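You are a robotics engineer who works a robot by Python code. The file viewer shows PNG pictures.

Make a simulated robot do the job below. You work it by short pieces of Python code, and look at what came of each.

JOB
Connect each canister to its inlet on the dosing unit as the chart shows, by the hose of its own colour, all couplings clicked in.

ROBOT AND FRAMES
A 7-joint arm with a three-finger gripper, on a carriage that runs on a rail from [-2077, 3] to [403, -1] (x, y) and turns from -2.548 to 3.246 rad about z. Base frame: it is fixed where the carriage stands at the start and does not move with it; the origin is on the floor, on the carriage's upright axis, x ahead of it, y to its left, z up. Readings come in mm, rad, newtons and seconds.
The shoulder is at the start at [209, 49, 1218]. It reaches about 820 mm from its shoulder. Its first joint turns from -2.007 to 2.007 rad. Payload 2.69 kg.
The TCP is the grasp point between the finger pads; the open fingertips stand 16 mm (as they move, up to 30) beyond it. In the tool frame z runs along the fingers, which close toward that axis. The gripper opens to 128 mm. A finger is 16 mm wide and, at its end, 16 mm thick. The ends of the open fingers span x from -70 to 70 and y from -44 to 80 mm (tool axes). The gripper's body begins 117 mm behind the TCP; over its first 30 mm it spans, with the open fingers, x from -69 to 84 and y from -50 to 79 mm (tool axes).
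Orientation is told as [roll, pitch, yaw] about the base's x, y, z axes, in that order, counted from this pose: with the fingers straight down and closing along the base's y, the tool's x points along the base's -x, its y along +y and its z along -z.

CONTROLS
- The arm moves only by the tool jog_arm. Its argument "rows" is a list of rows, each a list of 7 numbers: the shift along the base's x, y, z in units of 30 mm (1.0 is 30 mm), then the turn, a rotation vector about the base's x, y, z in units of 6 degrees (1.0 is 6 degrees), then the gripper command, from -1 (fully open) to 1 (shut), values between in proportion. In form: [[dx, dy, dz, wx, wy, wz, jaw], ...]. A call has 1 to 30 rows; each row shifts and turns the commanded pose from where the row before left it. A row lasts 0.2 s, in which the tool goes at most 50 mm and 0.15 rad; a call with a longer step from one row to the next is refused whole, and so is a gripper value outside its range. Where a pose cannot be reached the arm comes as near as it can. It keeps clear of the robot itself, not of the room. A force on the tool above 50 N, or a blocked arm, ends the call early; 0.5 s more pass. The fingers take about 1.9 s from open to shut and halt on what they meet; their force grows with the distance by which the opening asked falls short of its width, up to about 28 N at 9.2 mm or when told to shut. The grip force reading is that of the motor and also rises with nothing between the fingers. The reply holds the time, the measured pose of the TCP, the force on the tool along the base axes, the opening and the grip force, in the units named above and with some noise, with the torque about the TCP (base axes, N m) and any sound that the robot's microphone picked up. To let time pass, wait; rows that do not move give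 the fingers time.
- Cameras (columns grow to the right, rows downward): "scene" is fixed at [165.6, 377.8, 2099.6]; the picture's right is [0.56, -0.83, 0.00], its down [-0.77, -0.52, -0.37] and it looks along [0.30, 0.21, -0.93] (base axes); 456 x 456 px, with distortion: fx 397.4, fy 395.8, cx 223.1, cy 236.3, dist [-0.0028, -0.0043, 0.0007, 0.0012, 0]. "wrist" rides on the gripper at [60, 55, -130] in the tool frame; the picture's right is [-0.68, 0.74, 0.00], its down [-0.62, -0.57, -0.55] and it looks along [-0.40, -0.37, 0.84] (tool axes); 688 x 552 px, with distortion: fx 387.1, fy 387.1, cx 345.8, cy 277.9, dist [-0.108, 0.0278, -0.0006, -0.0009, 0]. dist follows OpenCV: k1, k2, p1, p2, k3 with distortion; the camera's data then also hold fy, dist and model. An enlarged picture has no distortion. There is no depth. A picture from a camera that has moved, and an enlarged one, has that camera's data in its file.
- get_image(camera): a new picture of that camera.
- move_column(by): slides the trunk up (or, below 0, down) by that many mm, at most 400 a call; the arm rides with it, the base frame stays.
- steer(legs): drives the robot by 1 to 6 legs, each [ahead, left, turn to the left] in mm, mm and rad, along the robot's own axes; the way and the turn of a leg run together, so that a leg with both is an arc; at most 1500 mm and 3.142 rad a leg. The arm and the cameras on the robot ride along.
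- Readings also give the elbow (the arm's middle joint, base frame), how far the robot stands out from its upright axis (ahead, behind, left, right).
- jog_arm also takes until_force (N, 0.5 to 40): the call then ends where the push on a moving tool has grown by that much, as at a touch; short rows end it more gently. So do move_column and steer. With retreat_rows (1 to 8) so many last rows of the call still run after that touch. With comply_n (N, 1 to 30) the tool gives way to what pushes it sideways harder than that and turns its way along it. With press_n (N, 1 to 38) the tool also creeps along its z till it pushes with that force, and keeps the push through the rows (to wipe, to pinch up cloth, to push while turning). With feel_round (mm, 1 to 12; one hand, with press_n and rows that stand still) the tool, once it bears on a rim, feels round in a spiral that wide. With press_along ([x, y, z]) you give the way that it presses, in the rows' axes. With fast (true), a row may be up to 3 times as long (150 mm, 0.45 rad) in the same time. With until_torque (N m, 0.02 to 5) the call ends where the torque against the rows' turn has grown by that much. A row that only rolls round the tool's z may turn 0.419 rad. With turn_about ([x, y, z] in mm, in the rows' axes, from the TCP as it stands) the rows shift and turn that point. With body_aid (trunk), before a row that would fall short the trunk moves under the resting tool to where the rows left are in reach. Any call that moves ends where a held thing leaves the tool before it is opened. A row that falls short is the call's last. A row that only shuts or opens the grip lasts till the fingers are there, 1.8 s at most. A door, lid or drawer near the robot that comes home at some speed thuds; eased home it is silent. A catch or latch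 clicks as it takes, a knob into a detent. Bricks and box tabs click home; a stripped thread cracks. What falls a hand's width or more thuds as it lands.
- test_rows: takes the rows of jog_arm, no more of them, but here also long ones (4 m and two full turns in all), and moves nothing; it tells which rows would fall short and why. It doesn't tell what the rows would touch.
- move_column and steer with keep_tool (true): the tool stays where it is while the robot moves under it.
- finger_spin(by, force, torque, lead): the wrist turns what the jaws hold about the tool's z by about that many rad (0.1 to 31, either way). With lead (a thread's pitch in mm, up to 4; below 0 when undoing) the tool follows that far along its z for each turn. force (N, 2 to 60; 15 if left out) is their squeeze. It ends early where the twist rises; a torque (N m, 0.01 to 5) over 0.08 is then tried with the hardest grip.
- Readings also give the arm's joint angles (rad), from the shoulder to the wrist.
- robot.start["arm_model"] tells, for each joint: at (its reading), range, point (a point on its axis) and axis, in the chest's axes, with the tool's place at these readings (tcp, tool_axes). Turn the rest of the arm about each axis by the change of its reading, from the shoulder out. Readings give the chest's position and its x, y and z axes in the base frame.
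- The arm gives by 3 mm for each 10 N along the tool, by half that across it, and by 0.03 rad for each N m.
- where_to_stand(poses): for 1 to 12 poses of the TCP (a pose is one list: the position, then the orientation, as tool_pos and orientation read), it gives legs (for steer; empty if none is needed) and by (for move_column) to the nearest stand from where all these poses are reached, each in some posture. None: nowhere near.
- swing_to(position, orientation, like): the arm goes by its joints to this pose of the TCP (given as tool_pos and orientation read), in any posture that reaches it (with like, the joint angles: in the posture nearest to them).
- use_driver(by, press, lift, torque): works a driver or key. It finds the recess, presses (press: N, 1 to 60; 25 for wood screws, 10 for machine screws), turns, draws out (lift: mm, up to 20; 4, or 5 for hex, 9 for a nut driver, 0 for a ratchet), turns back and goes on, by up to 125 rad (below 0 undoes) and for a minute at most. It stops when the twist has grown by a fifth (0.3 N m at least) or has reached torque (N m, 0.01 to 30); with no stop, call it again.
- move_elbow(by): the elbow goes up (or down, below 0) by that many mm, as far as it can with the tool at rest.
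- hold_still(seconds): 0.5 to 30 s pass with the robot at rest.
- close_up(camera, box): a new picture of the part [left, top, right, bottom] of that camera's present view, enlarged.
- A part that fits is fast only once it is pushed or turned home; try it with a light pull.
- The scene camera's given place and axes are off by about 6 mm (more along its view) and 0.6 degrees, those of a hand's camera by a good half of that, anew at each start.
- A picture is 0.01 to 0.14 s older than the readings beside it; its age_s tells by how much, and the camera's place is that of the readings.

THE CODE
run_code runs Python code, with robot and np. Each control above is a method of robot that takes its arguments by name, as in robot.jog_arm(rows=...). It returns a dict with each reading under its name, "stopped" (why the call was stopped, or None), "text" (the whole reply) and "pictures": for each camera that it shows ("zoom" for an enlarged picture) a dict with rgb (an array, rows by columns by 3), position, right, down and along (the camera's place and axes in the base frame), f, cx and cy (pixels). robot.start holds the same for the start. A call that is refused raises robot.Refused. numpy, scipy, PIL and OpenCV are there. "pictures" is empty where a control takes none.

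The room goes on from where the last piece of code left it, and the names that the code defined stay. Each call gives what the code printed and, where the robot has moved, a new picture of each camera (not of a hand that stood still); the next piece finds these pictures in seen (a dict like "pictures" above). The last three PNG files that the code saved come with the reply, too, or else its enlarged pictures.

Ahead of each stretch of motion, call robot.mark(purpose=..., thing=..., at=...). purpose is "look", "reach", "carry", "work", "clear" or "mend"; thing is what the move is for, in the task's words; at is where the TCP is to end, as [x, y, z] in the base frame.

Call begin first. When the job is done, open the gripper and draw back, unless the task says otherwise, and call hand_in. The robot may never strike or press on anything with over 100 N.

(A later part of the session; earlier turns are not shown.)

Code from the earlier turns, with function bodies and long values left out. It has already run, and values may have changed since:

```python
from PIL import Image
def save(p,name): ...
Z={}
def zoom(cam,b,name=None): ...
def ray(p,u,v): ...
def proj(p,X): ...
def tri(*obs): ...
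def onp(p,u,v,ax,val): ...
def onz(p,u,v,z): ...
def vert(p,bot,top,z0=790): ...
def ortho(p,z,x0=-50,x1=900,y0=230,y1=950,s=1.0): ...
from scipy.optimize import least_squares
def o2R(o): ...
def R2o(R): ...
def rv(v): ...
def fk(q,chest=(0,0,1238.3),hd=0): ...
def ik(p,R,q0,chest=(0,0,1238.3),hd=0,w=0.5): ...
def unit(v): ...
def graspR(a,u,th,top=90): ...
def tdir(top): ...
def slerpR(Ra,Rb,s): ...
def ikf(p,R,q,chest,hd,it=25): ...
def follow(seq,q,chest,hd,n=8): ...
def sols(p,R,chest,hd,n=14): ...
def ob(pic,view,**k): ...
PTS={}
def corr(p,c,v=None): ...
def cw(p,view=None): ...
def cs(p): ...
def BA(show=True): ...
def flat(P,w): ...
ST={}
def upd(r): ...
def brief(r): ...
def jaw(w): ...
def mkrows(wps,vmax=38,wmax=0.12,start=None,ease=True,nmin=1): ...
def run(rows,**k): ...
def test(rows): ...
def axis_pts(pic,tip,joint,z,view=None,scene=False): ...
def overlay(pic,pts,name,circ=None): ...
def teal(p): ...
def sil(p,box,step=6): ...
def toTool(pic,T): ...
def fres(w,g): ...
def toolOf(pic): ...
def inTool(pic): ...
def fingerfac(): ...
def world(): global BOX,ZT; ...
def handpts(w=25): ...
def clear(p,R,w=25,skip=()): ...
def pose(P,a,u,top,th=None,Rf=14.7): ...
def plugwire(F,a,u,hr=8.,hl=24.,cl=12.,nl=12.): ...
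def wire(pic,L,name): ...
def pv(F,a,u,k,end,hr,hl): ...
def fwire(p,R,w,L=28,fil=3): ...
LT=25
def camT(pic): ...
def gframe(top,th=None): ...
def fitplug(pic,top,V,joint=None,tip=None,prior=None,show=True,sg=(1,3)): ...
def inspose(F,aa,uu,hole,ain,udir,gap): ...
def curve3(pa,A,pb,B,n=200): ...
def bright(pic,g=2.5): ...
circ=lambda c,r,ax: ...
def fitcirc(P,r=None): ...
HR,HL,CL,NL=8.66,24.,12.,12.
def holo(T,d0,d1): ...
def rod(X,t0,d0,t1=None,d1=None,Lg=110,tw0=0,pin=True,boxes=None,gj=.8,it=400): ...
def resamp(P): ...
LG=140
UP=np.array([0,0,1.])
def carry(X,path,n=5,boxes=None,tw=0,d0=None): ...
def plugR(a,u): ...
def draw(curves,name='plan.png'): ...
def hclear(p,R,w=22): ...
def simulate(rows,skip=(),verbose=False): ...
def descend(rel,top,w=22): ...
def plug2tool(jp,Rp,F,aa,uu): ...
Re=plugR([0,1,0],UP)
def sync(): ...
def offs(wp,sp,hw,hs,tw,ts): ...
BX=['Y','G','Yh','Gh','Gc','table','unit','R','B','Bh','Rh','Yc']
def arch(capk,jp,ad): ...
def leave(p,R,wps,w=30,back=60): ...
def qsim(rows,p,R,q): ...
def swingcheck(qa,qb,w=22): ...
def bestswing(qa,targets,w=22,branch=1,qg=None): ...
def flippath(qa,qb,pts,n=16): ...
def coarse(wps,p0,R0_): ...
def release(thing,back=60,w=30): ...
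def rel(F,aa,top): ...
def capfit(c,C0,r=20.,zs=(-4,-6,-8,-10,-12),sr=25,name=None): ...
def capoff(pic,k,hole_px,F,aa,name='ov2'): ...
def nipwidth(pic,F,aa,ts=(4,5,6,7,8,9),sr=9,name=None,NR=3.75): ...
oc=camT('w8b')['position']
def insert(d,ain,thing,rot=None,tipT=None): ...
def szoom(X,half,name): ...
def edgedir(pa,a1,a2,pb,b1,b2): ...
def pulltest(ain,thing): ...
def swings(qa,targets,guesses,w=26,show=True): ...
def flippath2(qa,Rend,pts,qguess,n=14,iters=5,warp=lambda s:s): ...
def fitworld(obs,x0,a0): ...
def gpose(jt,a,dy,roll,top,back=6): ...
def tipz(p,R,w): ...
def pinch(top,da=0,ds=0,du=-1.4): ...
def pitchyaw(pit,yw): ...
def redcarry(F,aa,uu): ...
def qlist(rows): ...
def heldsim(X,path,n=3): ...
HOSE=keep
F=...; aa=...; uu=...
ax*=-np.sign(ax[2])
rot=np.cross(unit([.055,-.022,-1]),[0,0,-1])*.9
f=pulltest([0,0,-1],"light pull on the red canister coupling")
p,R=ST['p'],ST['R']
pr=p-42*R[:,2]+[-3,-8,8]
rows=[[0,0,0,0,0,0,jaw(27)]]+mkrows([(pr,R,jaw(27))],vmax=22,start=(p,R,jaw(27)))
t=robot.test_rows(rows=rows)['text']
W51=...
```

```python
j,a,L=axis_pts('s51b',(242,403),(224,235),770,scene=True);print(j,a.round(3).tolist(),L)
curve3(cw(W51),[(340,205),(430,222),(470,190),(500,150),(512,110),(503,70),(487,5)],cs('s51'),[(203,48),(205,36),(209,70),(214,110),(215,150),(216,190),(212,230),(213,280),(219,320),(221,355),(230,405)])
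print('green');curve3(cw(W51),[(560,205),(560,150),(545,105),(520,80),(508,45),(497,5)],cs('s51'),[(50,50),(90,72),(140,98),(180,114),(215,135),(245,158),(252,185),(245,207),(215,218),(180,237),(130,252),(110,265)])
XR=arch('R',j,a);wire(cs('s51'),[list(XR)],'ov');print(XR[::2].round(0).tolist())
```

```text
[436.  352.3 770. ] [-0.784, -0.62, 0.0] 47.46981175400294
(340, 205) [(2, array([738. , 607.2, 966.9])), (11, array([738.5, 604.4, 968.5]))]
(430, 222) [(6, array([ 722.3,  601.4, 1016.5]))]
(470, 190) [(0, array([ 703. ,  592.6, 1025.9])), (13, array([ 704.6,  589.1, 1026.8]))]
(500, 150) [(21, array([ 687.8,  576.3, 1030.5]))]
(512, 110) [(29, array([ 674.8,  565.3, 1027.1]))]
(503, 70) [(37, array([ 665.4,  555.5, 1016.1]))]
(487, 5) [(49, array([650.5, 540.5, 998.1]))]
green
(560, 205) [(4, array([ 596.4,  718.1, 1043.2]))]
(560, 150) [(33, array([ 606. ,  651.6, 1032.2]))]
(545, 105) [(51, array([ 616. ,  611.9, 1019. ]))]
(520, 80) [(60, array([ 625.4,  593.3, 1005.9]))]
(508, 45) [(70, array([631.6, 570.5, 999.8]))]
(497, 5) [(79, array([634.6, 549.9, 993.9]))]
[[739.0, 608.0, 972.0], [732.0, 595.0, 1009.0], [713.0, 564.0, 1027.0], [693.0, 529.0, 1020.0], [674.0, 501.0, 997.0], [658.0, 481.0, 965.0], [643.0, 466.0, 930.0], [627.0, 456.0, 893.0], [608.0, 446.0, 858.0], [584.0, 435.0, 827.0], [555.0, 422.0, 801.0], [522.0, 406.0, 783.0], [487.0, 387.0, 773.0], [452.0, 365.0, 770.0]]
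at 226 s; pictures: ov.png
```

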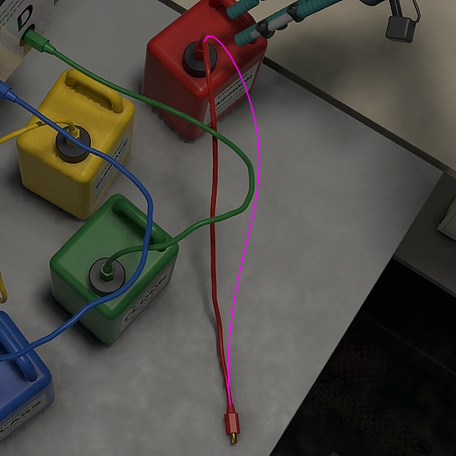

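```python
pts=[(739,608,972),(722,601,1016),(688,576,1030),(665,555,1016),(650,540,998)]
for q,z in (((215,150),965),((216,190),905),((212,230),855),((213,280),805),((219,320),782),((221,355),772)): pts.append(onz(cs('s51'),*q,z))
fullR,L_=resamp(pts+[j]);print(L_,np.round(pts[5:]).tolist());HOSE['r']=fullR[:-4];jR,aR=j.copy(),a.copy()
for top in (90,330):
  for dy,ro in ((0,0),(-8,0),(-12,0),(-10,-4),(-12,-5),(-15,-3)):
    pg,Rg=gpose(j,a,dy,ro,top,5.5);print(top,dy,ro,clear(pg,Rg),hclear(pg,Rg),tipz(pg,Rg,13),pg-280*Rg[:,2])
```

```text
548.2323452220485 [[631.0, 523.0, 965.0], [613.0, 502.0, 905.0], [585.0, 484.0, 855.0], [547.0, 452.0, 805.0], [514.0, 419.0, 782.0], [481.0, 393.0, 772.0]]
90 0 0 [('G', 12), ('table', 15), ('Gh', 19)] {'y': 143, 'g': -30, 'b': 66, 'r': 10} [16.9, 1.8, 1.8] [593.7 477.1 994.5]
90 -8 0 [('table', 15), ('G', 31), ('Gh', 42)] {'y': 172, 'g': -32, 'b': 92, 'r': 25} [16.9, 1.8, 1.8] [609.9 453.3 994.5]
90 -12 0 [('table', 15), ('G', 40), ('Gh', 49)] {'y': 188, 'g': -18, 'b': 105, 'r': 33} [16.9, 1.8, 1.8] [616.8 440.6 994.5]
90 -10 -4 [('table', 13), ('G', 45), ('Gh', 55)] {'y': 196, 'g': -9, 'b': 112, 'r': 35} [16.9, 2.7, 0.9] [620.9 433.2 994. ]
90 -12 -5 [('table', 13), ('G', 51), ('Gh', 59)] {'y': 207, 'g': 2, 'b': 121, 'r': 35} [16.8, 2.9, 0.7] [625.5 423.  993.7]
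90 -15 -3 [('table', 14), ('G', 49), ('Gh', 58)] {'y': 210, 'g': 5, 'b': 123, 'r': 33} [16.9, 2.4, 1.1] [626.  420.  994.2]
330 0 0 [('G', 12), ('table', 15), ('Gh', 19)] {'y': 143, 'g': -30, 'b': 66, 'r': 10} [1.8, 1.8, 16.9] [593.7 477.1 994.5]
330 -8 0 [('table', 15), ('G', 15), ('Gh', 32)] {'y': 172, 'g': -32, 'b': 92, 'r': 25} [1.8, 1.8, 16.9] [609.9 453.3 994.5]
330 -12 0 [('table', 15), ('G', 17), ('Gh', 30)] {'y': 185, 'g': -18, 'b': 105, 'r': 33} [1.8, 1.8, 16.9] [616.8 440.6 994.5]
330 -10 -4 [('table', 13), ('G', 24), ('Gh', 36)] {'y': 192, 'g': -9, 'b': 112, 'r': 35} [2.7, 0.9, 16.9] [620.9 433.2 994. ]
330 -12 -5 [('table', 13), ('G', 27), ('Gh', 37)] {'y': 197, 'g': 2, 'b': 113, 'r': 35} [2.9, 0.7, 16.8] [625.5 423.  993.7]
330 -15 -3 [('table', 14), ('G', 25), ('Gh', 34)] {'y': 197, 'g': 5, 'b': 115, 'r': 33} [2.4, 1.1, 16.9] [626.  420.  994.2]
at 226 s; pictures: none, as the robot has not moved
```

```python
top=90;pg,Rg=gpose(j,a,-14,-5,top,4.8);pre=pg-38*Rg[:,2]+[0,-12,14];print(clear(pg,Rg),hclear(pg,Rg),hclear(pre,Rg))
sync();p,R=ST['p'],ST['R']
wps=[([770,440,1020],slerpR(R,Rg,.35),jaw(25)),([600,335,930],slerpR(R,Rg,.92),jaw(23)),(pre,Rg,jaw(22))]
rows=mkrows(wps,vmax=36);simulate(rows);qlist(rows)
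a0,s0,u0=gframe(top);Fq=np.array([0,0,LT])-7.3*tdir(top)+a0*31;aq=rv(u0*np.radians(10))@a0
hd_=lambda d,p_=0:plugR([np.cos(np.radians(d)),np.sin(np.radians(d)),p_],UP)
path=[(j,plugR(a,UP)),(j+[0,-12,45],hd_(208)),(np.array([450,345,890.]),hd_(170)),(np.array([455,380,1030.]),hd_(145)),(np.array([455,470,1160.]),hd_(120)),(np.array([456,600,1140.]),hd_(97)),(PTS['B']+[0,-85,16],Re),(PTS['B']+[0,-58,0],Re)]
XR0,_=rod(fullR,UP,None,a,Lg=LG,it=30,boxes=BX)
o=carry(XR0,path,3,boxes=BX);print([round(np.degrees(x[1])) for x in o])
print([round(float(np.linalg.norm(x[0][:,None]-HOSE['g'][None],axis=2).min())) for x in o])
draw([(HOSE['g'],'green'),(HOSE['b'],'blue'),(HOSE['y'],'gold'),(fullR,'black')]+[(x[0],c) for x,c in zip(o,['gray','pink','orange','brown','purple','cyan','red'])])
w2=[(*plug2tool(*x,Fq,aq,u0),1.) for x in path[1:]]
print(len(rows),robot.test_rows(rows=rows+coarse([(pg,Rg,0)]+w2,pre,Rg))['text'])
```

```text
[('table', 13), ('G', 52), ('Gh', 61)] {'y': 214, 'g': 10, 'b': 126, 'r': 34} {'y': 227, 'g': 18, 'b': 106, 'r': 54}
worst clearance ('Rh', 46, 0) end q [0.83, -0.43, 1.33, 1.96, 0.68, 0.78, -2.06] ik err 0.0 hose [38, 58, 88, 101, 110, 113, 110, 110, 108, 101, 70, 50, 41, 44, 38, 25, 18]
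[(1.5, 0.04, 0), (1.5, 0.07, 0), (1.6, 0.1, 0), (1.6, 0.09, 0), (1.7, 0.08, 0), (1.6, 0.09, 0), (1.6, 0.14, 0), (1.4, 0.15, 0), (1.3, 0.13, 0), (1.2, 0.11, 0), (1.1, 0.08, 0), (1.0, 0.09, 0), (0.9, 0.1, 0), (0.9, 0.11, 0), (0.8, 0.12, 0), (0.8, 0.09, 0), (0.8, 0.04, 0)] [0.83, -0.43, 1.33, 1.96, 0.68, 0.78, -2.06]
[53, 87, 62, 12, 9, 29, 32]
[29, 84, 101, 90, 38, 8, 11]
17 every row is in reach
at 226 s; pictures: scene, wrist, plan.png
```

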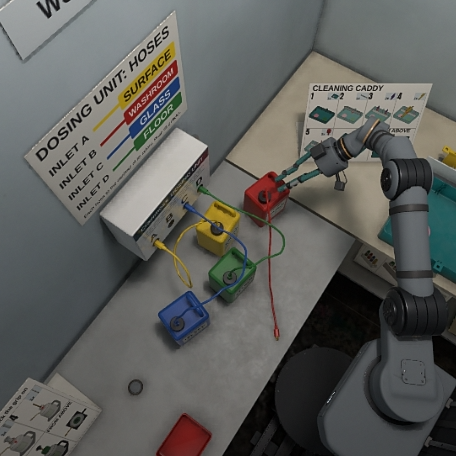

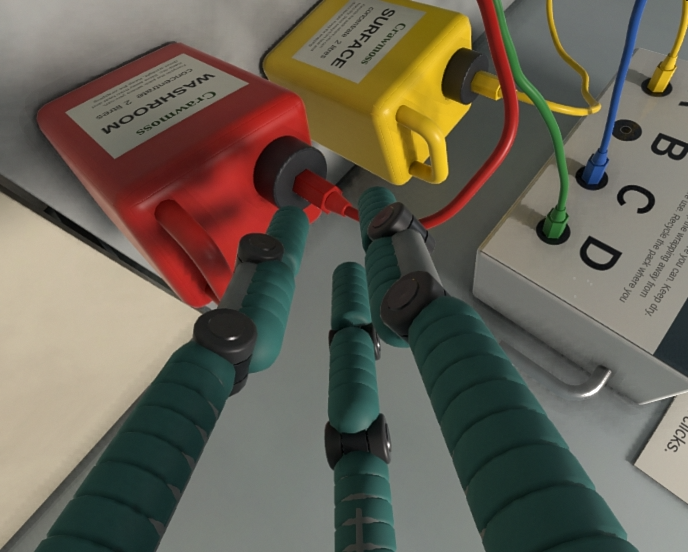

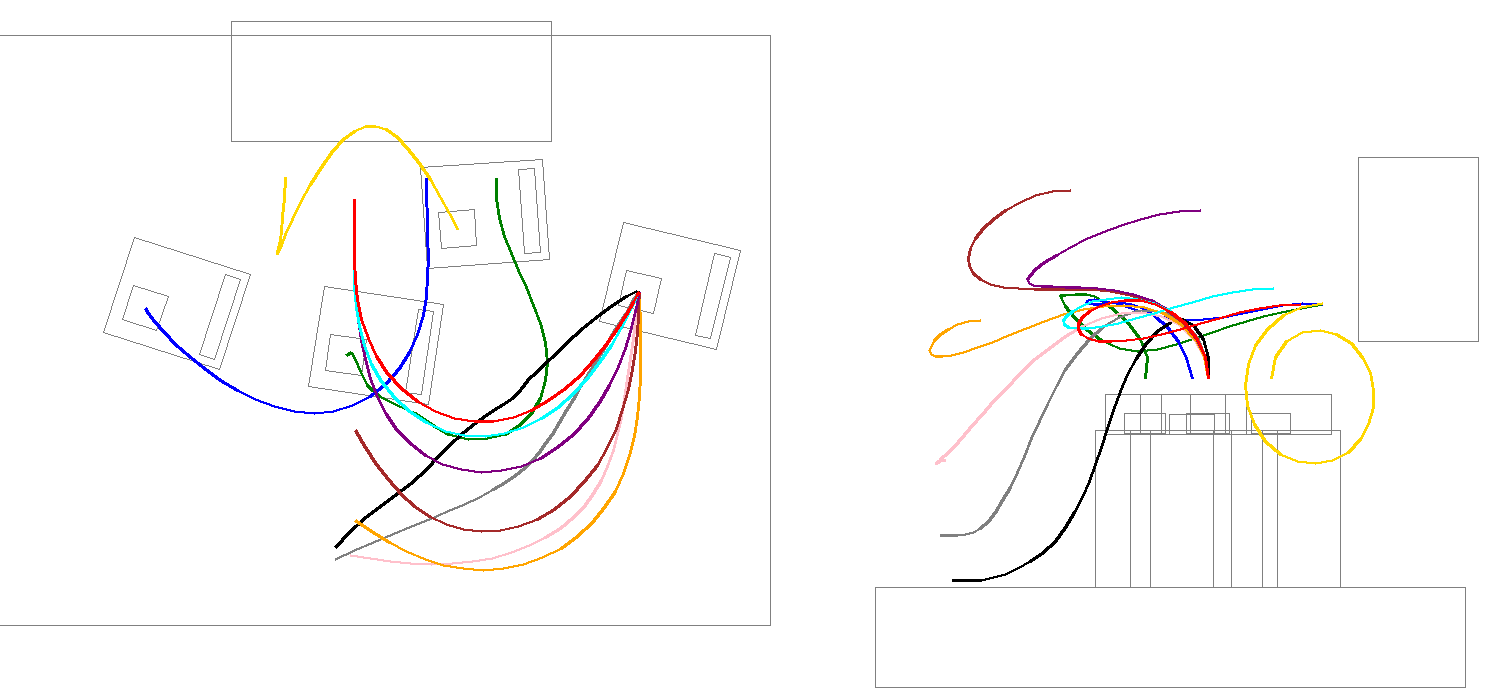

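```python
robot.mark(purpose="reach",thing="red hose, free coupling",at=[float(x) for x in pg])
run(rows)
zoom('wrist',[275,110,435,270],'w52')
wire(cw('w52'),plugwire(j+a*36,a,UP,HR,HL,CL,NL),'ov');save(bright(Z['w52']),'w52.png');zoom('scene',[190,175,360,345],'s52');save(Z['s52'],'s52.png')
```

```text
t 229.7 p [467.2, 349.9, 833.3] o [0.77, -0.087, 1.999] F [-0.3, 0.3, 0.2] T [0.02, 0.01, 0.02] w 23.0 ff 0.0 q [0.78, -0.36, 1.33, 1.97, 0.68, 0.77, -2.08] cz 1236.5 STOP None ["joints allow a turn about the tool's z of: [5.061, -1.222]"]
at 230 s; pictures: scene, wrist, ov.png, w52.png, s52.png
```

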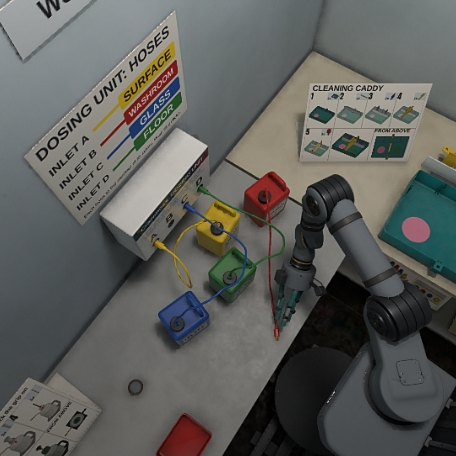

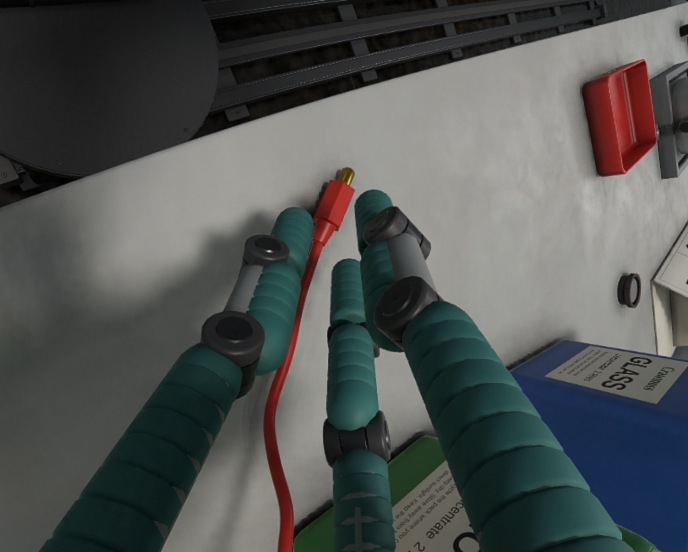

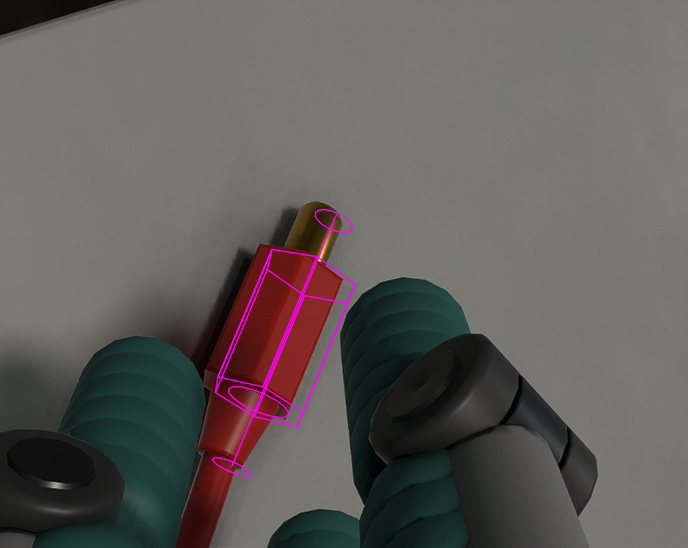

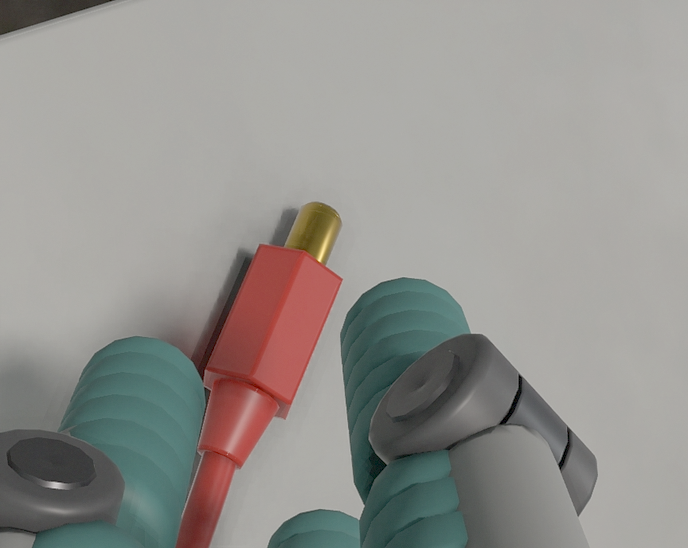

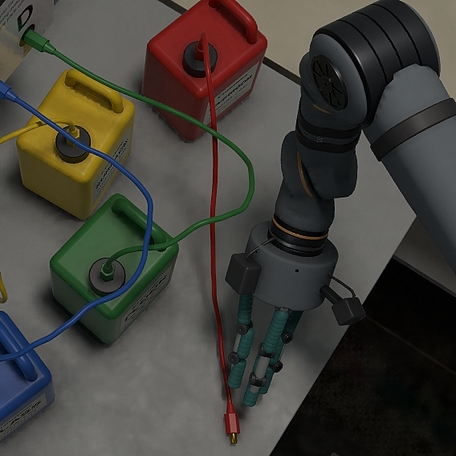

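```python
F,aa,uu=fitplug('w52',90,[(0,0,(260,243)),(1,0,(305,251)),(2,0,(342,279)),(0,1,(206,370)),(1,1,(251,375)),(2,1,(290,403)),(3,1,(286,419))],joint=(220,454),tip=(323,215),show=False)
rl=rel(F,aa,90)
sync();p,R=ST['p'],ST['R'];G=np.stack([R@x for x in gframe(90)],1)
P0=np.array([0,0,LT])-7.3*tdir(90);Cw=p+R@(F-aa*29.5);aw=R@aa;print(Cw,aw.round(3).tolist(),j+a*6.5)
cam=p+R@oc;Cw=cam+(Cw-cam)*1.003
R2=rv([0,0,np.radians(2)])@R;tgt=Cw-R2@P0-(R2@gframe(90)[0])*1.6;print(tgt,pg,tipz(tgt,R2,22))
tgt[2]+=max(0,-min(tipz(tgt,R2,22)))
r=run(mkrows([(tgt+[0,0,16]-G[:,0]*3,R2,jaw(23)),(tgt+[0,0,5],R2,jaw(23))],vmax=14))
r=run([[0,0,-1.5/30,0,0,0,jaw(23)]]*2+[[0,0,-1/30,0,0,0,jaw(23)]]*6,until_force=2.2)
zoom('wrist',[265,140,425,300],'w53');save(bright(Z['w53']),'w53.png')
```

```text
cone pt rel. pinch (a,s,u) [ 22.7  -8.7 -44.3] tip [ 63.2   0.4 -44.7] yaw,pitch [12.6 -0.6] roll -3.7 res 1.5
[429.9 347.7 766.9] [-0.798, -0.602, -0.028] [430.9 348.3 770. ]
[442.8 352.1 789.3] [444.  352.5 793. ] [16.3, -2.1, -4.9]
t 231.4 p [442.4, 352.9, 800.2] o [0.773, -0.087, 2.025] F [-0.4, 0.7, -0.6] T [0.0, 0.02, 0.0] w 23.0 ff 0.2 q [0.78, -0.44, 1.45, 1.88, 0.78, 0.76, -2.12] cz 1236.2 STOP None ["joints allow a turn about the tool's z of: [5.061, -0.873]"]
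t 233.4 p [442.6, 352.7, 794.6] o [0.771, -0.087, 2.025] F [-0.4, 0.8, 0.7] T [-0.03, 0.02, 0.02] w 23.0 ff 0.1 q [0.78, -0.44, 1.47, 1.86, 0.78, 0.76, -2.12] cz 1236.2 STOP stopped in row 8: the force on the tool changed by as much as was asked; the commanded pose now lies on the row's line, as far along as the tool got ["joints allow a turn about the tool's z of: [5.061, -0.873]", "stopped in row 8: the force on the tool changed by as much as was asked; the commanded pose now lies on the row's line, as far along as the tool got"]
at 233 s; pictures: scene, wrist, w53.png
```

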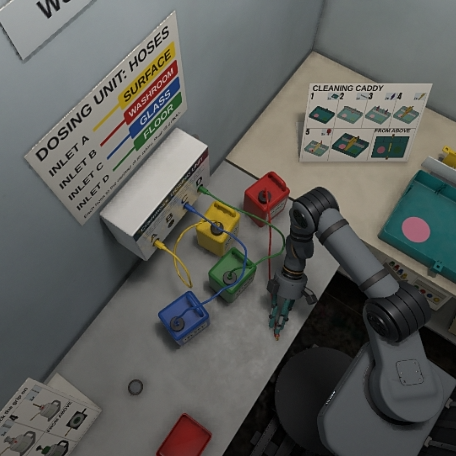

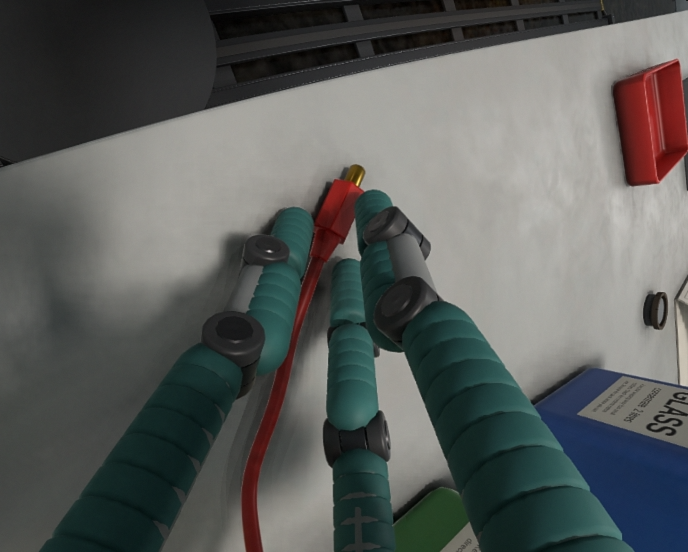

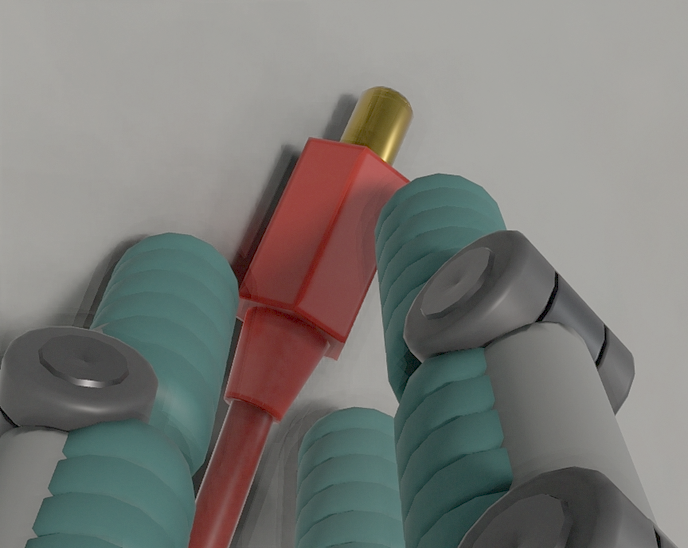

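```python
F,aa,uu=fitplug('w53',90,[(0,0,(309,137)),(1,0,(366,147)),(0,1,(240,294)),(1,1,(297,306)),(2,1,(346,341)),(3,1,(337,360))],joint=(254,407),tip=(388,104),show=False)
rl=rel(F,aa,90)
pinch(90,float(np.clip(rl[0]-1.6,-2,2)),float(np.clip(rl[1]-.4,-2.5,2.5)),float(np.clip(rl[2]-.3,-2.5,-1.2)))
zoom('wrist',[285,150,405,270],'w54');save(bright(Z['w54']),'w54.png')
```

```text
cone pt rel. pinch (a,s,u) [ 1.5  0.5 -3.6] tip [42.1  8.8 -4.7] yaw,pitch [11.5 -1.5] roll -5.0 res 0.8
t 239.3 p [443.1, 353.5, 792.6] o [0.773, -0.085, 2.033] F [0.2, -0.1, 2.0] T [-0.03, 0.04, 0.05] w 11.9 ff 27.9 q [0.77, -0.44, 1.48, 1.84, 0.76, 0.77, -2.1] cz 1236.2 STOP None ["joints allow a turn about the tool's z of: [5.061, -0.873]"]
at 240 s; pictures: scene, wrist, w54.png
```

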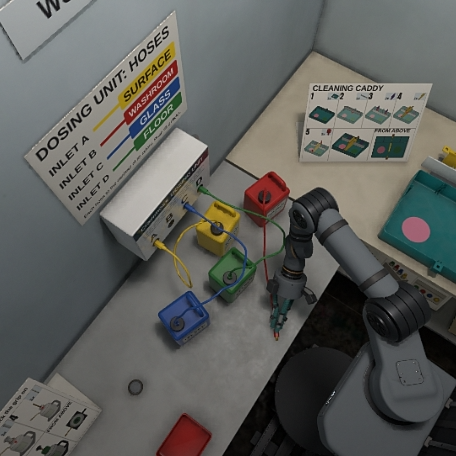

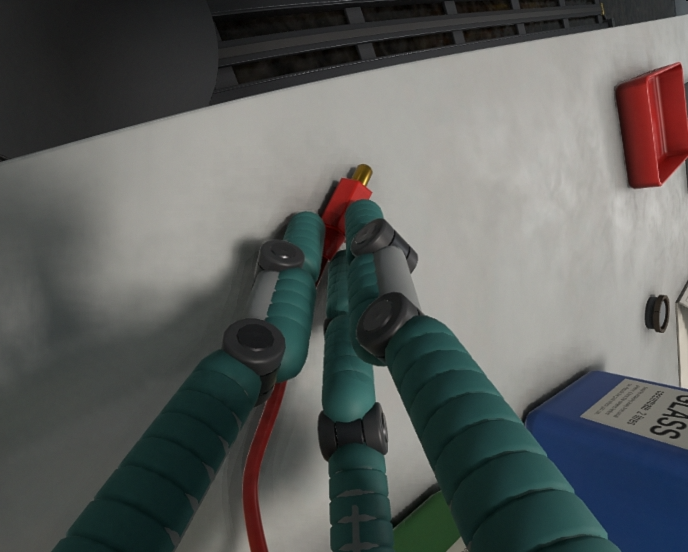

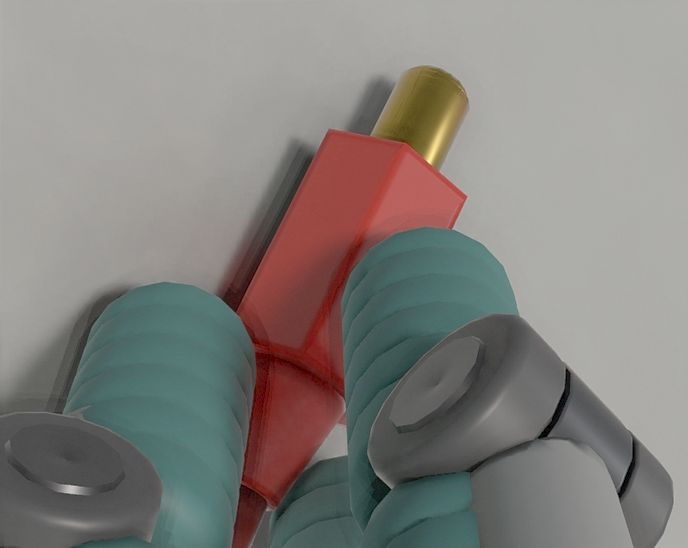

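```python
F,aa,uu=fitplug('w54',90,[(0,0,(329,128)),(1,0,(405,143)),(2,0,(467,197)),(1,1,(306,356))],tip=(438,92),prior=True,show=False)
F=oc+(F-oc)*1.007
sync();HOSE.pop('r',None)
path=[(j,plugR(a,UP)),(j+[0,-12,45],hd_(210)),(np.array([452,345,880.]),hd_(172)),(np.array([455,380,1030.]),hd_(145)),(np.array([455,470,1160.]),hd_(120)),(np.array([456,600,1140.]),hd_(97)),(PTS['B']+[0,-85,16],Re),(PTS['B']+[0,-58,0],Re)]
w2=[(*plug2tool(*x,F,aa,uu),1.) for x in path[1:]];w2[0]=(ST['p']+[0,-14,42],rv([0,0,np.radians(-8)])@ST['R'],1.)
rows=mkrows(w2,vmax=34,wmax=.115);simulate(rows);qlist(rows);t=robot.test_rows(rows=rows[:30])['text'];print(len(rows),t)
if 'every' in t:
    robot.mark(purpose="carry",thing="red hose, free coupling to inlet B",at=[float(x) for x in w2[-1][0]])
    run(mkrows(w2[:2],vmax=28,wmax=.1))
    zoom('scene',[190,175,360,345],'s55');zoom('wrist',[285,150,405,270],'w55')
```

```text
cone pt rel. pinch (a,s,u) [1.4 0.6 0.8] tip [42.4  7.3 -0.3] yaw,pitch [ 9.3 -1.5] roll -4.9 res 1.9
worst clearance ('table', 27, 0) end q [1.51, -1.91, 0.96, 1.26, 2.15, -0.53, -0.04] ik err 7.9 hose [11, 31, 53, 72, 78, 79, 83, 88, 93, 103, 108, 91, 80, 79, 88, 100, 102, 98, 101, 109, 115, 96, 72, 54, 46, 40]
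[(0.7, 0.08, 0), (0.7, 0.14, 0), (0.7, 0.14, 0), (0.8, 0.13, 0), (0.8, 0.12, 0), (0.8, 0.11, 0), (0.9, 0.11, 0), (1.0, 0.15, 0), (1.1, 0.47, 0), (1.1, 0.29, 0), (1.0, 0.24, 0), (0.9, 0.21, 5), (0.8, 0.2, 8), (0.6, 0.24, 3), (0.4, 0.27, 0), (0.2, 0.24, 0), (0.1, 0.18, 0), (-0.0, 0.27, 0), (-0.1, 0.36, 0), (-0.3, 0.18, 0), (-0.4, 0.15, 0), (-0.5, 0.09, 0), (-0.5, 0.11, 0), (-0.5, 0.1, 0), (-0.5, 0.09, 0), (-0.5, 0.05, 0)] [1.51, -1.91, 0.96, 1.26, 2.15, -0.53, -0.04]
26 every row is in reach
t 244.4 p [458.5, 340.0, 902.1] o [0.807, -0.086, 1.265] F [-0.8, -0.3, 0.9] T [-0.01, -0.02, 0.01] w 11.9 ff 28.6 q [1.15, -0.62, 1.2, 2.53, 1.66, 1.0, -2.76] cz 1237.5 STOP None ["joints allow a turn about the tool's z of: [5.76, -0.873]"]
at 245 s; pictures: scene, wrist, s55.png, w55.png
```

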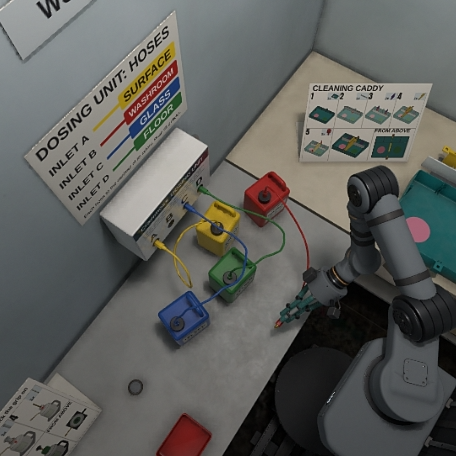

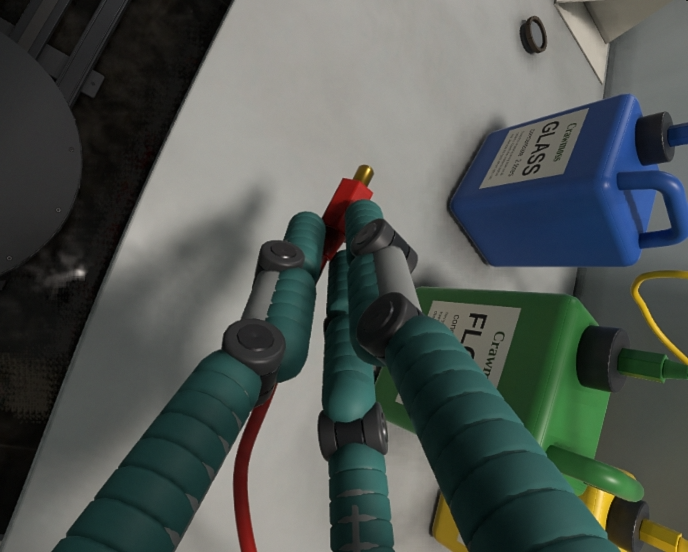

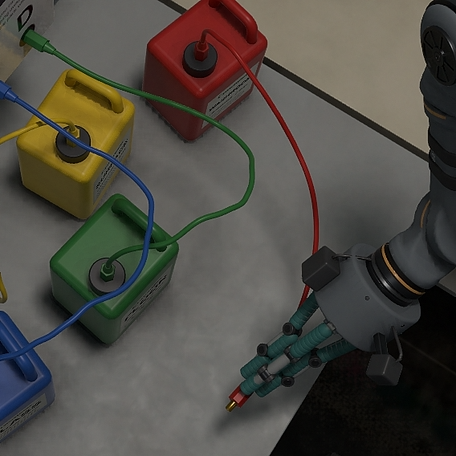

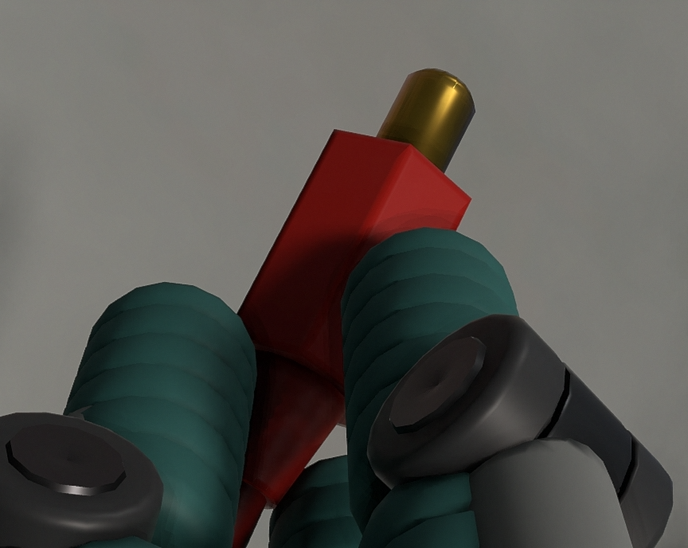

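```python
sync()
path[3]=(np.array([440,385,1030.]),hd_(150));path[4]=(np.array([445,480,1155.]),hd_(122))
w2=[(*plug2tool(*x,F,aa,uu),1.) for x in path[3:]]
rows=mkrows(w2,vmax=32,wmax=.1);simulate(rows);qlist(rows);t=robot.test_rows(rows=rows[:30])['text'];print(len(rows),t)
if 'every' in t:
    run(rows)
    zoom('wrist',[320,115,420,195],'w56');zoom('wrist',[305,130,425,250],'w56b');szoom(PTS['B']+[0,-15,0],20,'s56');save(bright(Z['w56']),'w56.png');save(bright(Z['w56b']),'w56b.png');save(bright(Z['s56']),'s56.png')
```

```text
worst clearance ('unit', 46, 20) end q [1.5, -1.91, 0.96, 1.27, 2.13, -0.53, -0.02] ik err 0.6 hose [86, 88, 96, 108, 96, 81, 71, 69, 79, 91, 95, 94, 98, 105, 112, 111, 91, 68, 53, 46, 40]
[(1.0, 0.08, 0), (1.1, 0.34, 0), (1.1, 0.26, 0), (1.0, 0.19, 0), (1.0, 0.18, 0), (0.9, 0.17, 0), (0.8, 0.19, 1), (0.6, 0.22, 0), (0.5, 0.23, 0), (0.3, 0.19, 0), (0.1, 0.21, 0), (0.0, 0.24, 0), (-0.1, 0.32, 0), (-0.2, 0.23, 0), (-0.3, 0.14, 0), (-0.4, 0.11, 0), (-0.5, 0.1, 0), (-0.5, 0.1, 0), (-0.5, 0.09, 0), (-0.5, 0.08, 0), (-0.5, 0.05, 0)] [1.5, -1.91, 0.96, 1.27, 2.13, -0.53, -0.02]
21 would fall short: row 13, 14, 15, 16, 17, 18, 19, 20 (row 13: the arm would meet the robot's body; short by 25.0 mm and 0.087 rad; another posture of the arm reaches the last pose; with body_aid the robot looks for a place from which the rows are in reach)
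at 247 s; pictures: scene, wrist
```

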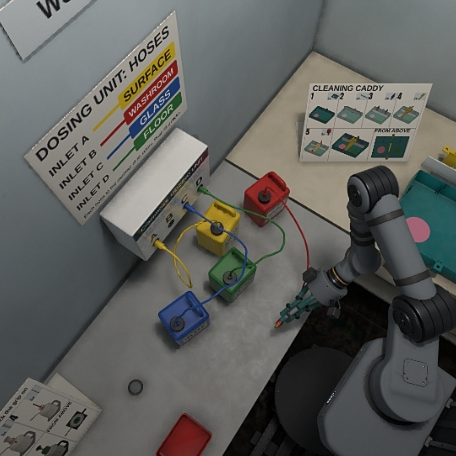

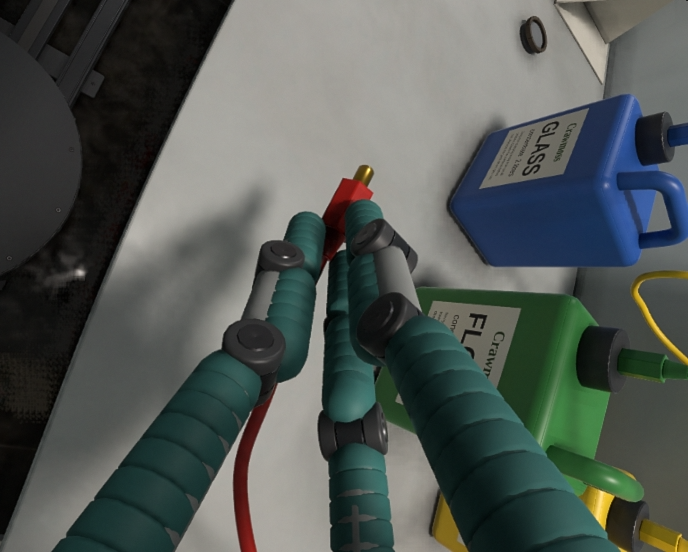

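```python
VAR=[]
for w3,h3,w4,h4,w5,h5 in (([455,380,1030],145,[455,470,1160],120,[456,600,1140],97),([455,385,1030],162,[460,490,1155],140,[458,605,1135],108),([480,385,1030],160,[490,490,1155],135,[468,605,1135],103),([490,380,1030],150,[500,480,1150],120,[470,605,1135],95),([430,395,1030],165,[430,500,1150],145,[450,610,1130],112)):
    pth=path[:3]+[(np.array(w3,float),hd_(h3)),(np.array(w4,float),hd_(h4)),(np.array(w5,float),hd_(h5))]+path[6:]
    w2=[(*plug2tool(*x,F,aa,uu),1.) for x in pth[3:]];rows=mkrows(w2,vmax=32,wmax=.1);simulate(rows)
    ins=[[0,5/30,0,0,0,0,1]]*6
    t=robot.test_rows(rows=(rows+ins)[:30])['text'];print(len(rows),t);VAR.append((pth,w2,rows,t))
```

```text
worst clearance ('unit', 46, 20) end q [1.48, -1.9, 0.95, 1.28, 2.12, -0.53, -0.0] ik err 7.8 hose [87, 91, 100, 112, 101, 86, 79, 80, 88, 99, 102, 98, 99, 106, 112, 109, 89, 67, 53, 46, 40]
21 would fall short: row 13, 14, 15, 16, 17, 18, 19, 20, 21 (row 13: the arm would meet the robot's body; short by 32.0 mm and 0.087 rad; another posture of the arm reaches the last pose; with body_aid the robot looks for a place from which the rows are in reach)
worst clearance ('unit', 46, 21) end q [1.66, -2.05, 1.05, 1.06, 2.34, -0.58, -0.24] ik err 0.4 hose [85, 83, 88, 95, 87, 83, 70, 67, 76, 89, 95, 94, 96, 100, 106, 110, 108, 91, 69, 53, 46, 40]
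22 every row is in reach
worst clearance ('unit', 46, 21) end q [-0.81, 1.07, 0.62, 2.02, 2.86, 0.37, -1.66] ik err 23.7 hose [85, 84, 88, 93, 83, 74, 66, 61, 70, 84, 93, 93, 95, 98, 103, 107, 104, 88, 67, 54, 46, 40]
22 every row is in reach
worst clearance ('unit', 46, 20) end q [1.5, -1.91, 0.96, 1.26, 2.14, -0.53, -0.02] ik err 0.3 hose [86, 88, 97, 102, 91, 79, 68, 62, 68, 78, 86, 86, 89, 96, 103, 103, 87, 67, 53, 46, 40]
21 would fall short: row 14 (row 14: the arm would meet the robot's body; short by 30.0 mm and 0.087 rad; another posture of the arm reaches the last pose; with body_aid the robot looks for a place from which the rows are in reach)
worst clearance ('unit', 46, 22) end q [1.67, -2.05, 1.05, 1.05, 2.35, -0.58, -0.25] ik err 0.4 hose [84, 81, 83, 91, 84, 73, 56, 51, 63, 81, 90, 92, 96, 102, 108, 112, 110, 99, 82, 65, 53, 46, 40]
23 every row is in reach
at 251 s; pictures: scene, wrist
```

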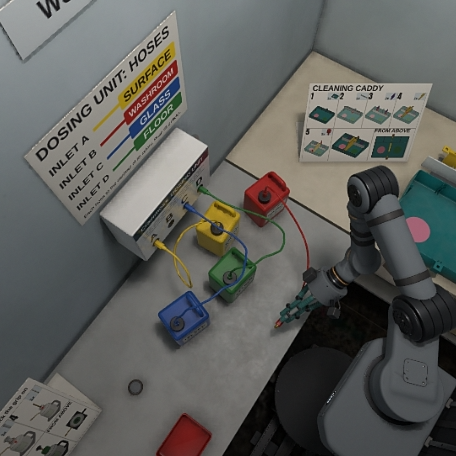

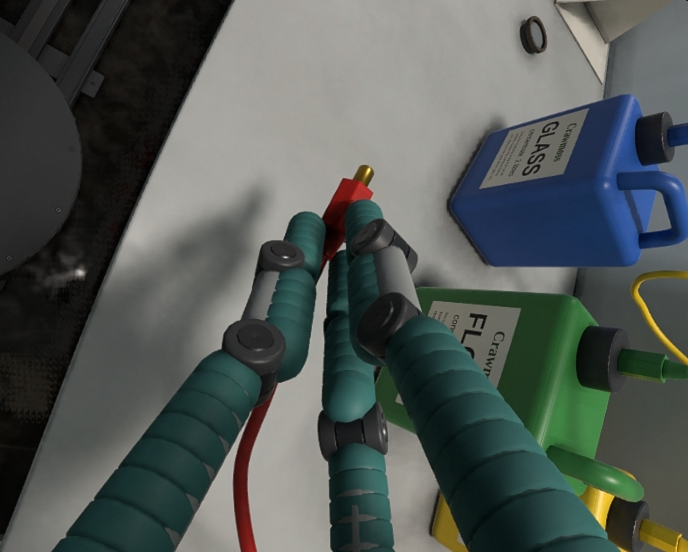

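```python
r=run(VAR[1][2])
print(r['text'])
sync()
zoom('wrist',[320,115,420,195],'w56'); zoom('wrist',[305,130,425,250],'w56b'); szoom(PTS['B']+[0,-15,0],20,'s56')
for n in ['w56','w56b','s56']: save(bright(Z[n]),n+'.png')
```

```text
t 257.7 p [450.1, 694.5, 1069.6] o [0.805, -0.091, -0.165] F [0.6, -0.8, 0.1] T [0.01, 0.0, 0.01] w 11.9 ff 27.6 q [1.43, -1.85, 0.92, 1.33, 2.09, -0.53, 0.04] cz 1234.5 STOP None ["joints allow a turn about the tool's z of: [2.269, -4.189]"]
time_s: 257.7
tool_pos: [450.1, 694.5, 1069.6]
orientation: [0.805, -0.091, -0.165]
force: [0.6, -0.8, 0.1]
torque: [0.01, 0.0, 0.01]
gripper_width: 11.9
finger_force: 27.6
joint angles: [1.429, -1.848, 0.915, 1.332, 2.087, -0.532, 0.035]
elbow: [471.7, 306.3, 1380.4]
joints allow a turn about the tool's z of: [2.269, -4.189]
trunk travel left (down, up): [-852.0, 138.0]
robot x, y, heading: [395.6, 0.9, 1.508]
stands out: [731.0, 295.0, 2686.0, 236.0]
chest position: [395.8, -0.6, 1234.5]
chest axes: [[0.0662, 0.9978, 0.0001], [-0.9978, 0.0662, 0.0], [0.0, -0.0001, 1.0]]
at 259 s; pictures: scene, wrist, w56.png, w56b.png, s56.png
```

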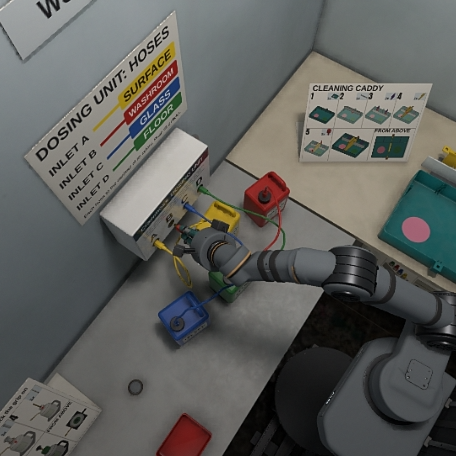

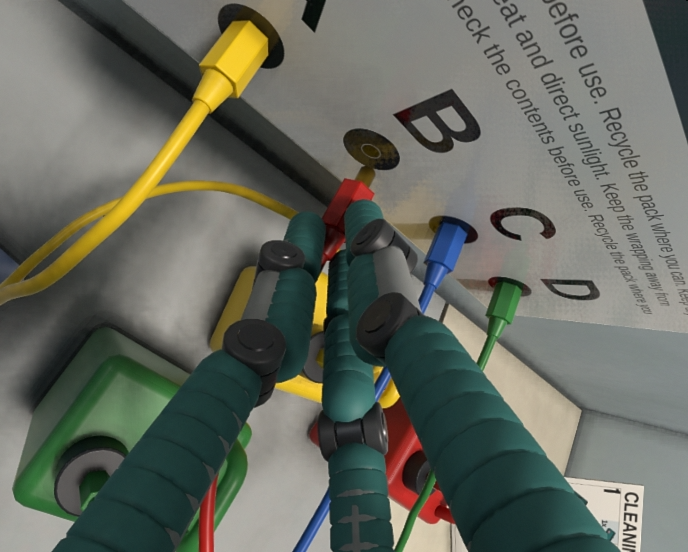

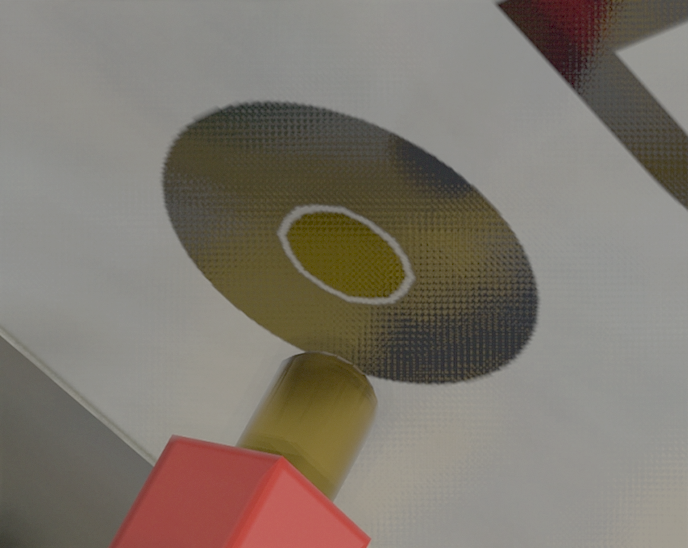

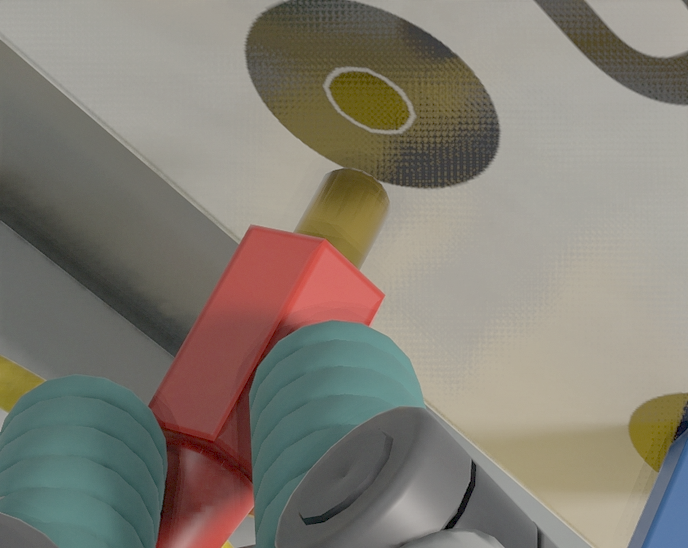

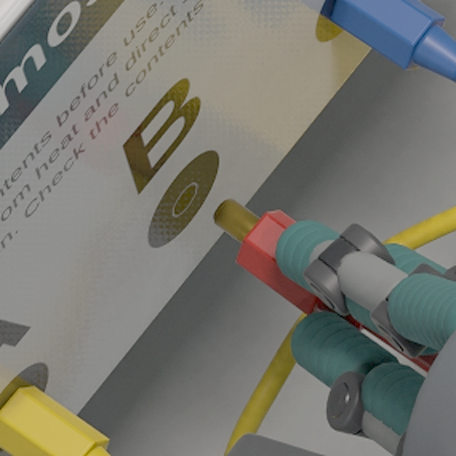

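```python
print(F,aa,uu,NL)
from PIL import Image
im=Image.fromarray(Z['s56']['rgb'][140:330,140:330]).resize((760,760),Image.LANCZOS); im.save('s56c.png')
```

```text
[ 5.  14.4 47.4] [0.2 0.7 0.7] [-0.1  0.7 -0.7] 12.0
at 259 s; pictures: s56c.png
```

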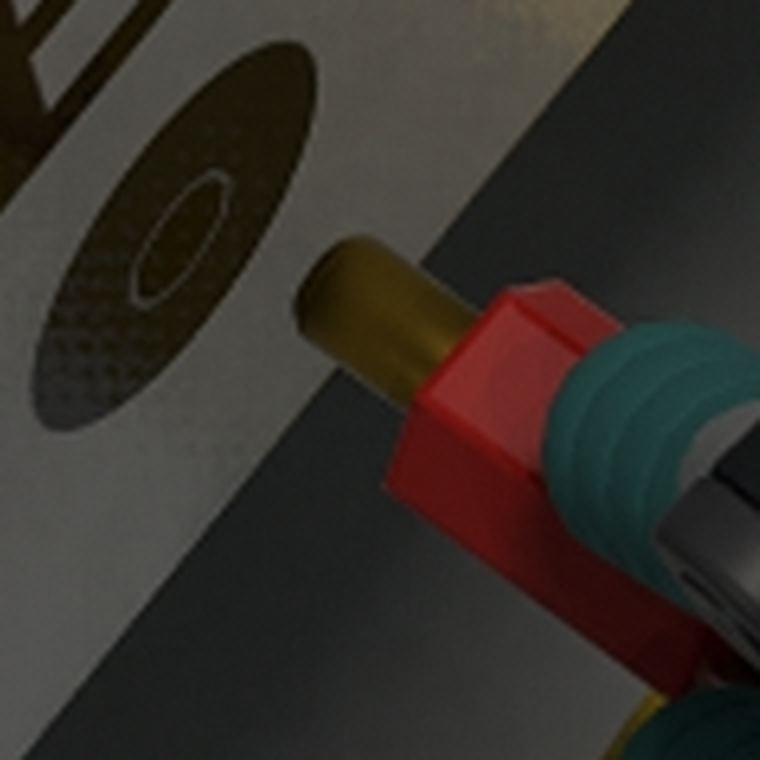

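```python
np.set_printoptions(precision=3,suppress=True)
d=offs(Z['w56'],Z['s56'],(345,254),(185.2,199.2),(329,385),(223.0,210.2))
F2,aa2,uu2=fitplug(Z['w56b'],90,[(0,0,(251,225)),(1,0,(326,238)),(2,0,(384,295)),(0,1,(149,405)),(1,1,(214,441))],tip=(354,192),prior=True)
print(ST['R']@aa2, ST['R']@aa, ST['p']+ST['R']@(F2+aa2*NL))
ax1=edgedir(cw(Z['w56b']),(326,238),(214,441),cs(Z['s56']),(415/4+139.6,403/4+139.6),(545/4+139.6,487/4+139.6))
ax2=edgedir(cw(Z['w56b']),(251,225),(149,405),cs(Z['s56']),(385/4+139.6,487/4+139.6),(675/4+139.6,697/4+139.6))
print(ax1,ax2)
```

```text
hole [ 455.292  758.847 1044.732] [0.257 0.257] tip [ 457.927  748.711 1046.189] [0.327 0.327] hole-tip [-2.636 10.137 -1.456]
cone pt rel. pinch (a,s,u) [ 5.004 -0.362 -4.956] tip [46.273  4.008 -5.132] yaw,pitch [ 6.044 -0.243] roll -6.9 res 4.7
[0.057 0.998 0.024] [ 0.003  1.    -0.003] [ 458.799  752.178 1043.571]
[-0.092  0.952  0.292] [0.015 0.995 0.095]
at 259 s; pictures: ov.png
```

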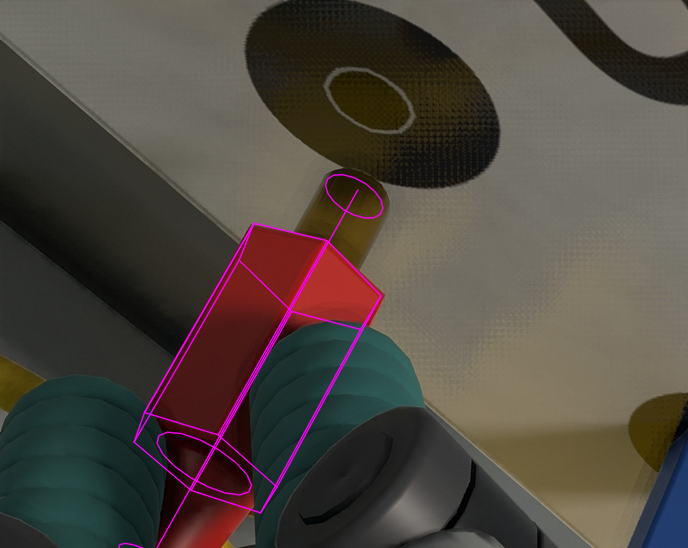

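```python
F2,aa2,uu2=fitplug(Z['w56b'],90,[(0,0,(251,225)),(1,0,(326,238)),(2,0,(384,295)),(1,1,(214,441))],tip=(354,192),prior=True)
print(ST['R']@aa2, ST['p']+ST['R']@(F2+aa2*NL))
cW,cS=cw(Z['w56b']),cs(Z['s56'])
Fw=ST['p']+ST['R']@F2;aw=ST['R']@aa2;uw=ST['R']@uu2
for k in range(6): print(k,(proj(cS,pv(Fw,aw,uw,k,0,HR,HL))-139.6)*4,(proj(cS,pv(Fw,aw,uw,k,1,HR,HL))-139.6)*4)
def sp(u,v): return np.array([u/4+139.6,v/4+139.6])
VW=[(0,0,(251,225)),(1,0,(326,238)),(2,0,(384,295)),(1,1,(214,441))]
VS=[(0,0,sp(385,487)),(1,0,sp(415,403)),(2,0,sp(507,289)),(3,0,sp(560,280)),(0,1,sp(677,699))]
def un(x): Rr=rv(x[3:6]);return x[:3],Rr@aw,Rr@uw
def fj(x):
    Fq,a,u=un(x);r=[]
    for k,e,q in VW: r+=list((proj(cW,pv(Fq,a,u,k,e,HR,HL))-q)/2)
    for k,e,q in VS: r+=list((proj(cS,pv(Fq,a,u,k,e,HR,HL))-q-x[6:8])/0.7)
    r+=list(x[6:8]/1.5)
    return np.array(r)
s=least_squares(fj,np.r_[Fw,0,0,0,0,0]);Fq,aq,uq=un(s.x)
print(Fq,aq,Fq+aq*NL,s.x[6:],s.fun.round(1))
print(proj(cw(Z['w56']),Fq+aq*NL),proj(cS,Fq+aq*NL)-s.x[6:8])
```

```text
cone pt rel. pinch (a,s,u) [1.777 0.975 0.684] tip [43.018  5.481 -0.354] yaw,pitch [ 6.236 -1.434] roll -4.1 res 1.7
[0.056 0.998 0.003] [ 456.372  749.102 1048.069]
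0 [360.586 496.686] [652.649 716.149]
1 [390.858 401.595] [684.589 621.748]
2 [480.729 300.126] [774.278 519.337]
3 [539.159 294.818] [830.861 512.418]
4 [508.407 389.58 ] [798.464 606.508]
5 [419.698 489.984] [709.934 707.833]
[ 457.422  737.278 1046.091] [0.042 0.999 0.032] [ 457.925  749.261 1046.479] [-1.114  0.599] [ 0.5  0.4 -0.7  0.8  0.1 -0.5  0.3 -0.3 -0.  -0.2 -0.  -2.9 -1.5  0.8 -0.2  0.1  1.4  2.3 -0.7  0.4]
Traceback (most recent call last):
  File "code140", line 18, in <module>
    print(proj(cw(Z['w56']),Fq+aq*NL),proj(cS,Fq+aq*NL)-s.x[6:8])
               ~~^^^^^^^^^^
  File "code14", line 23, in cw
    return corr(p,CAL['W'],VW.get(view))
                           ^^^^^^
AttributeError: 'list' object has no attribute 'get'
at 259 s; pictures: ov.png
```

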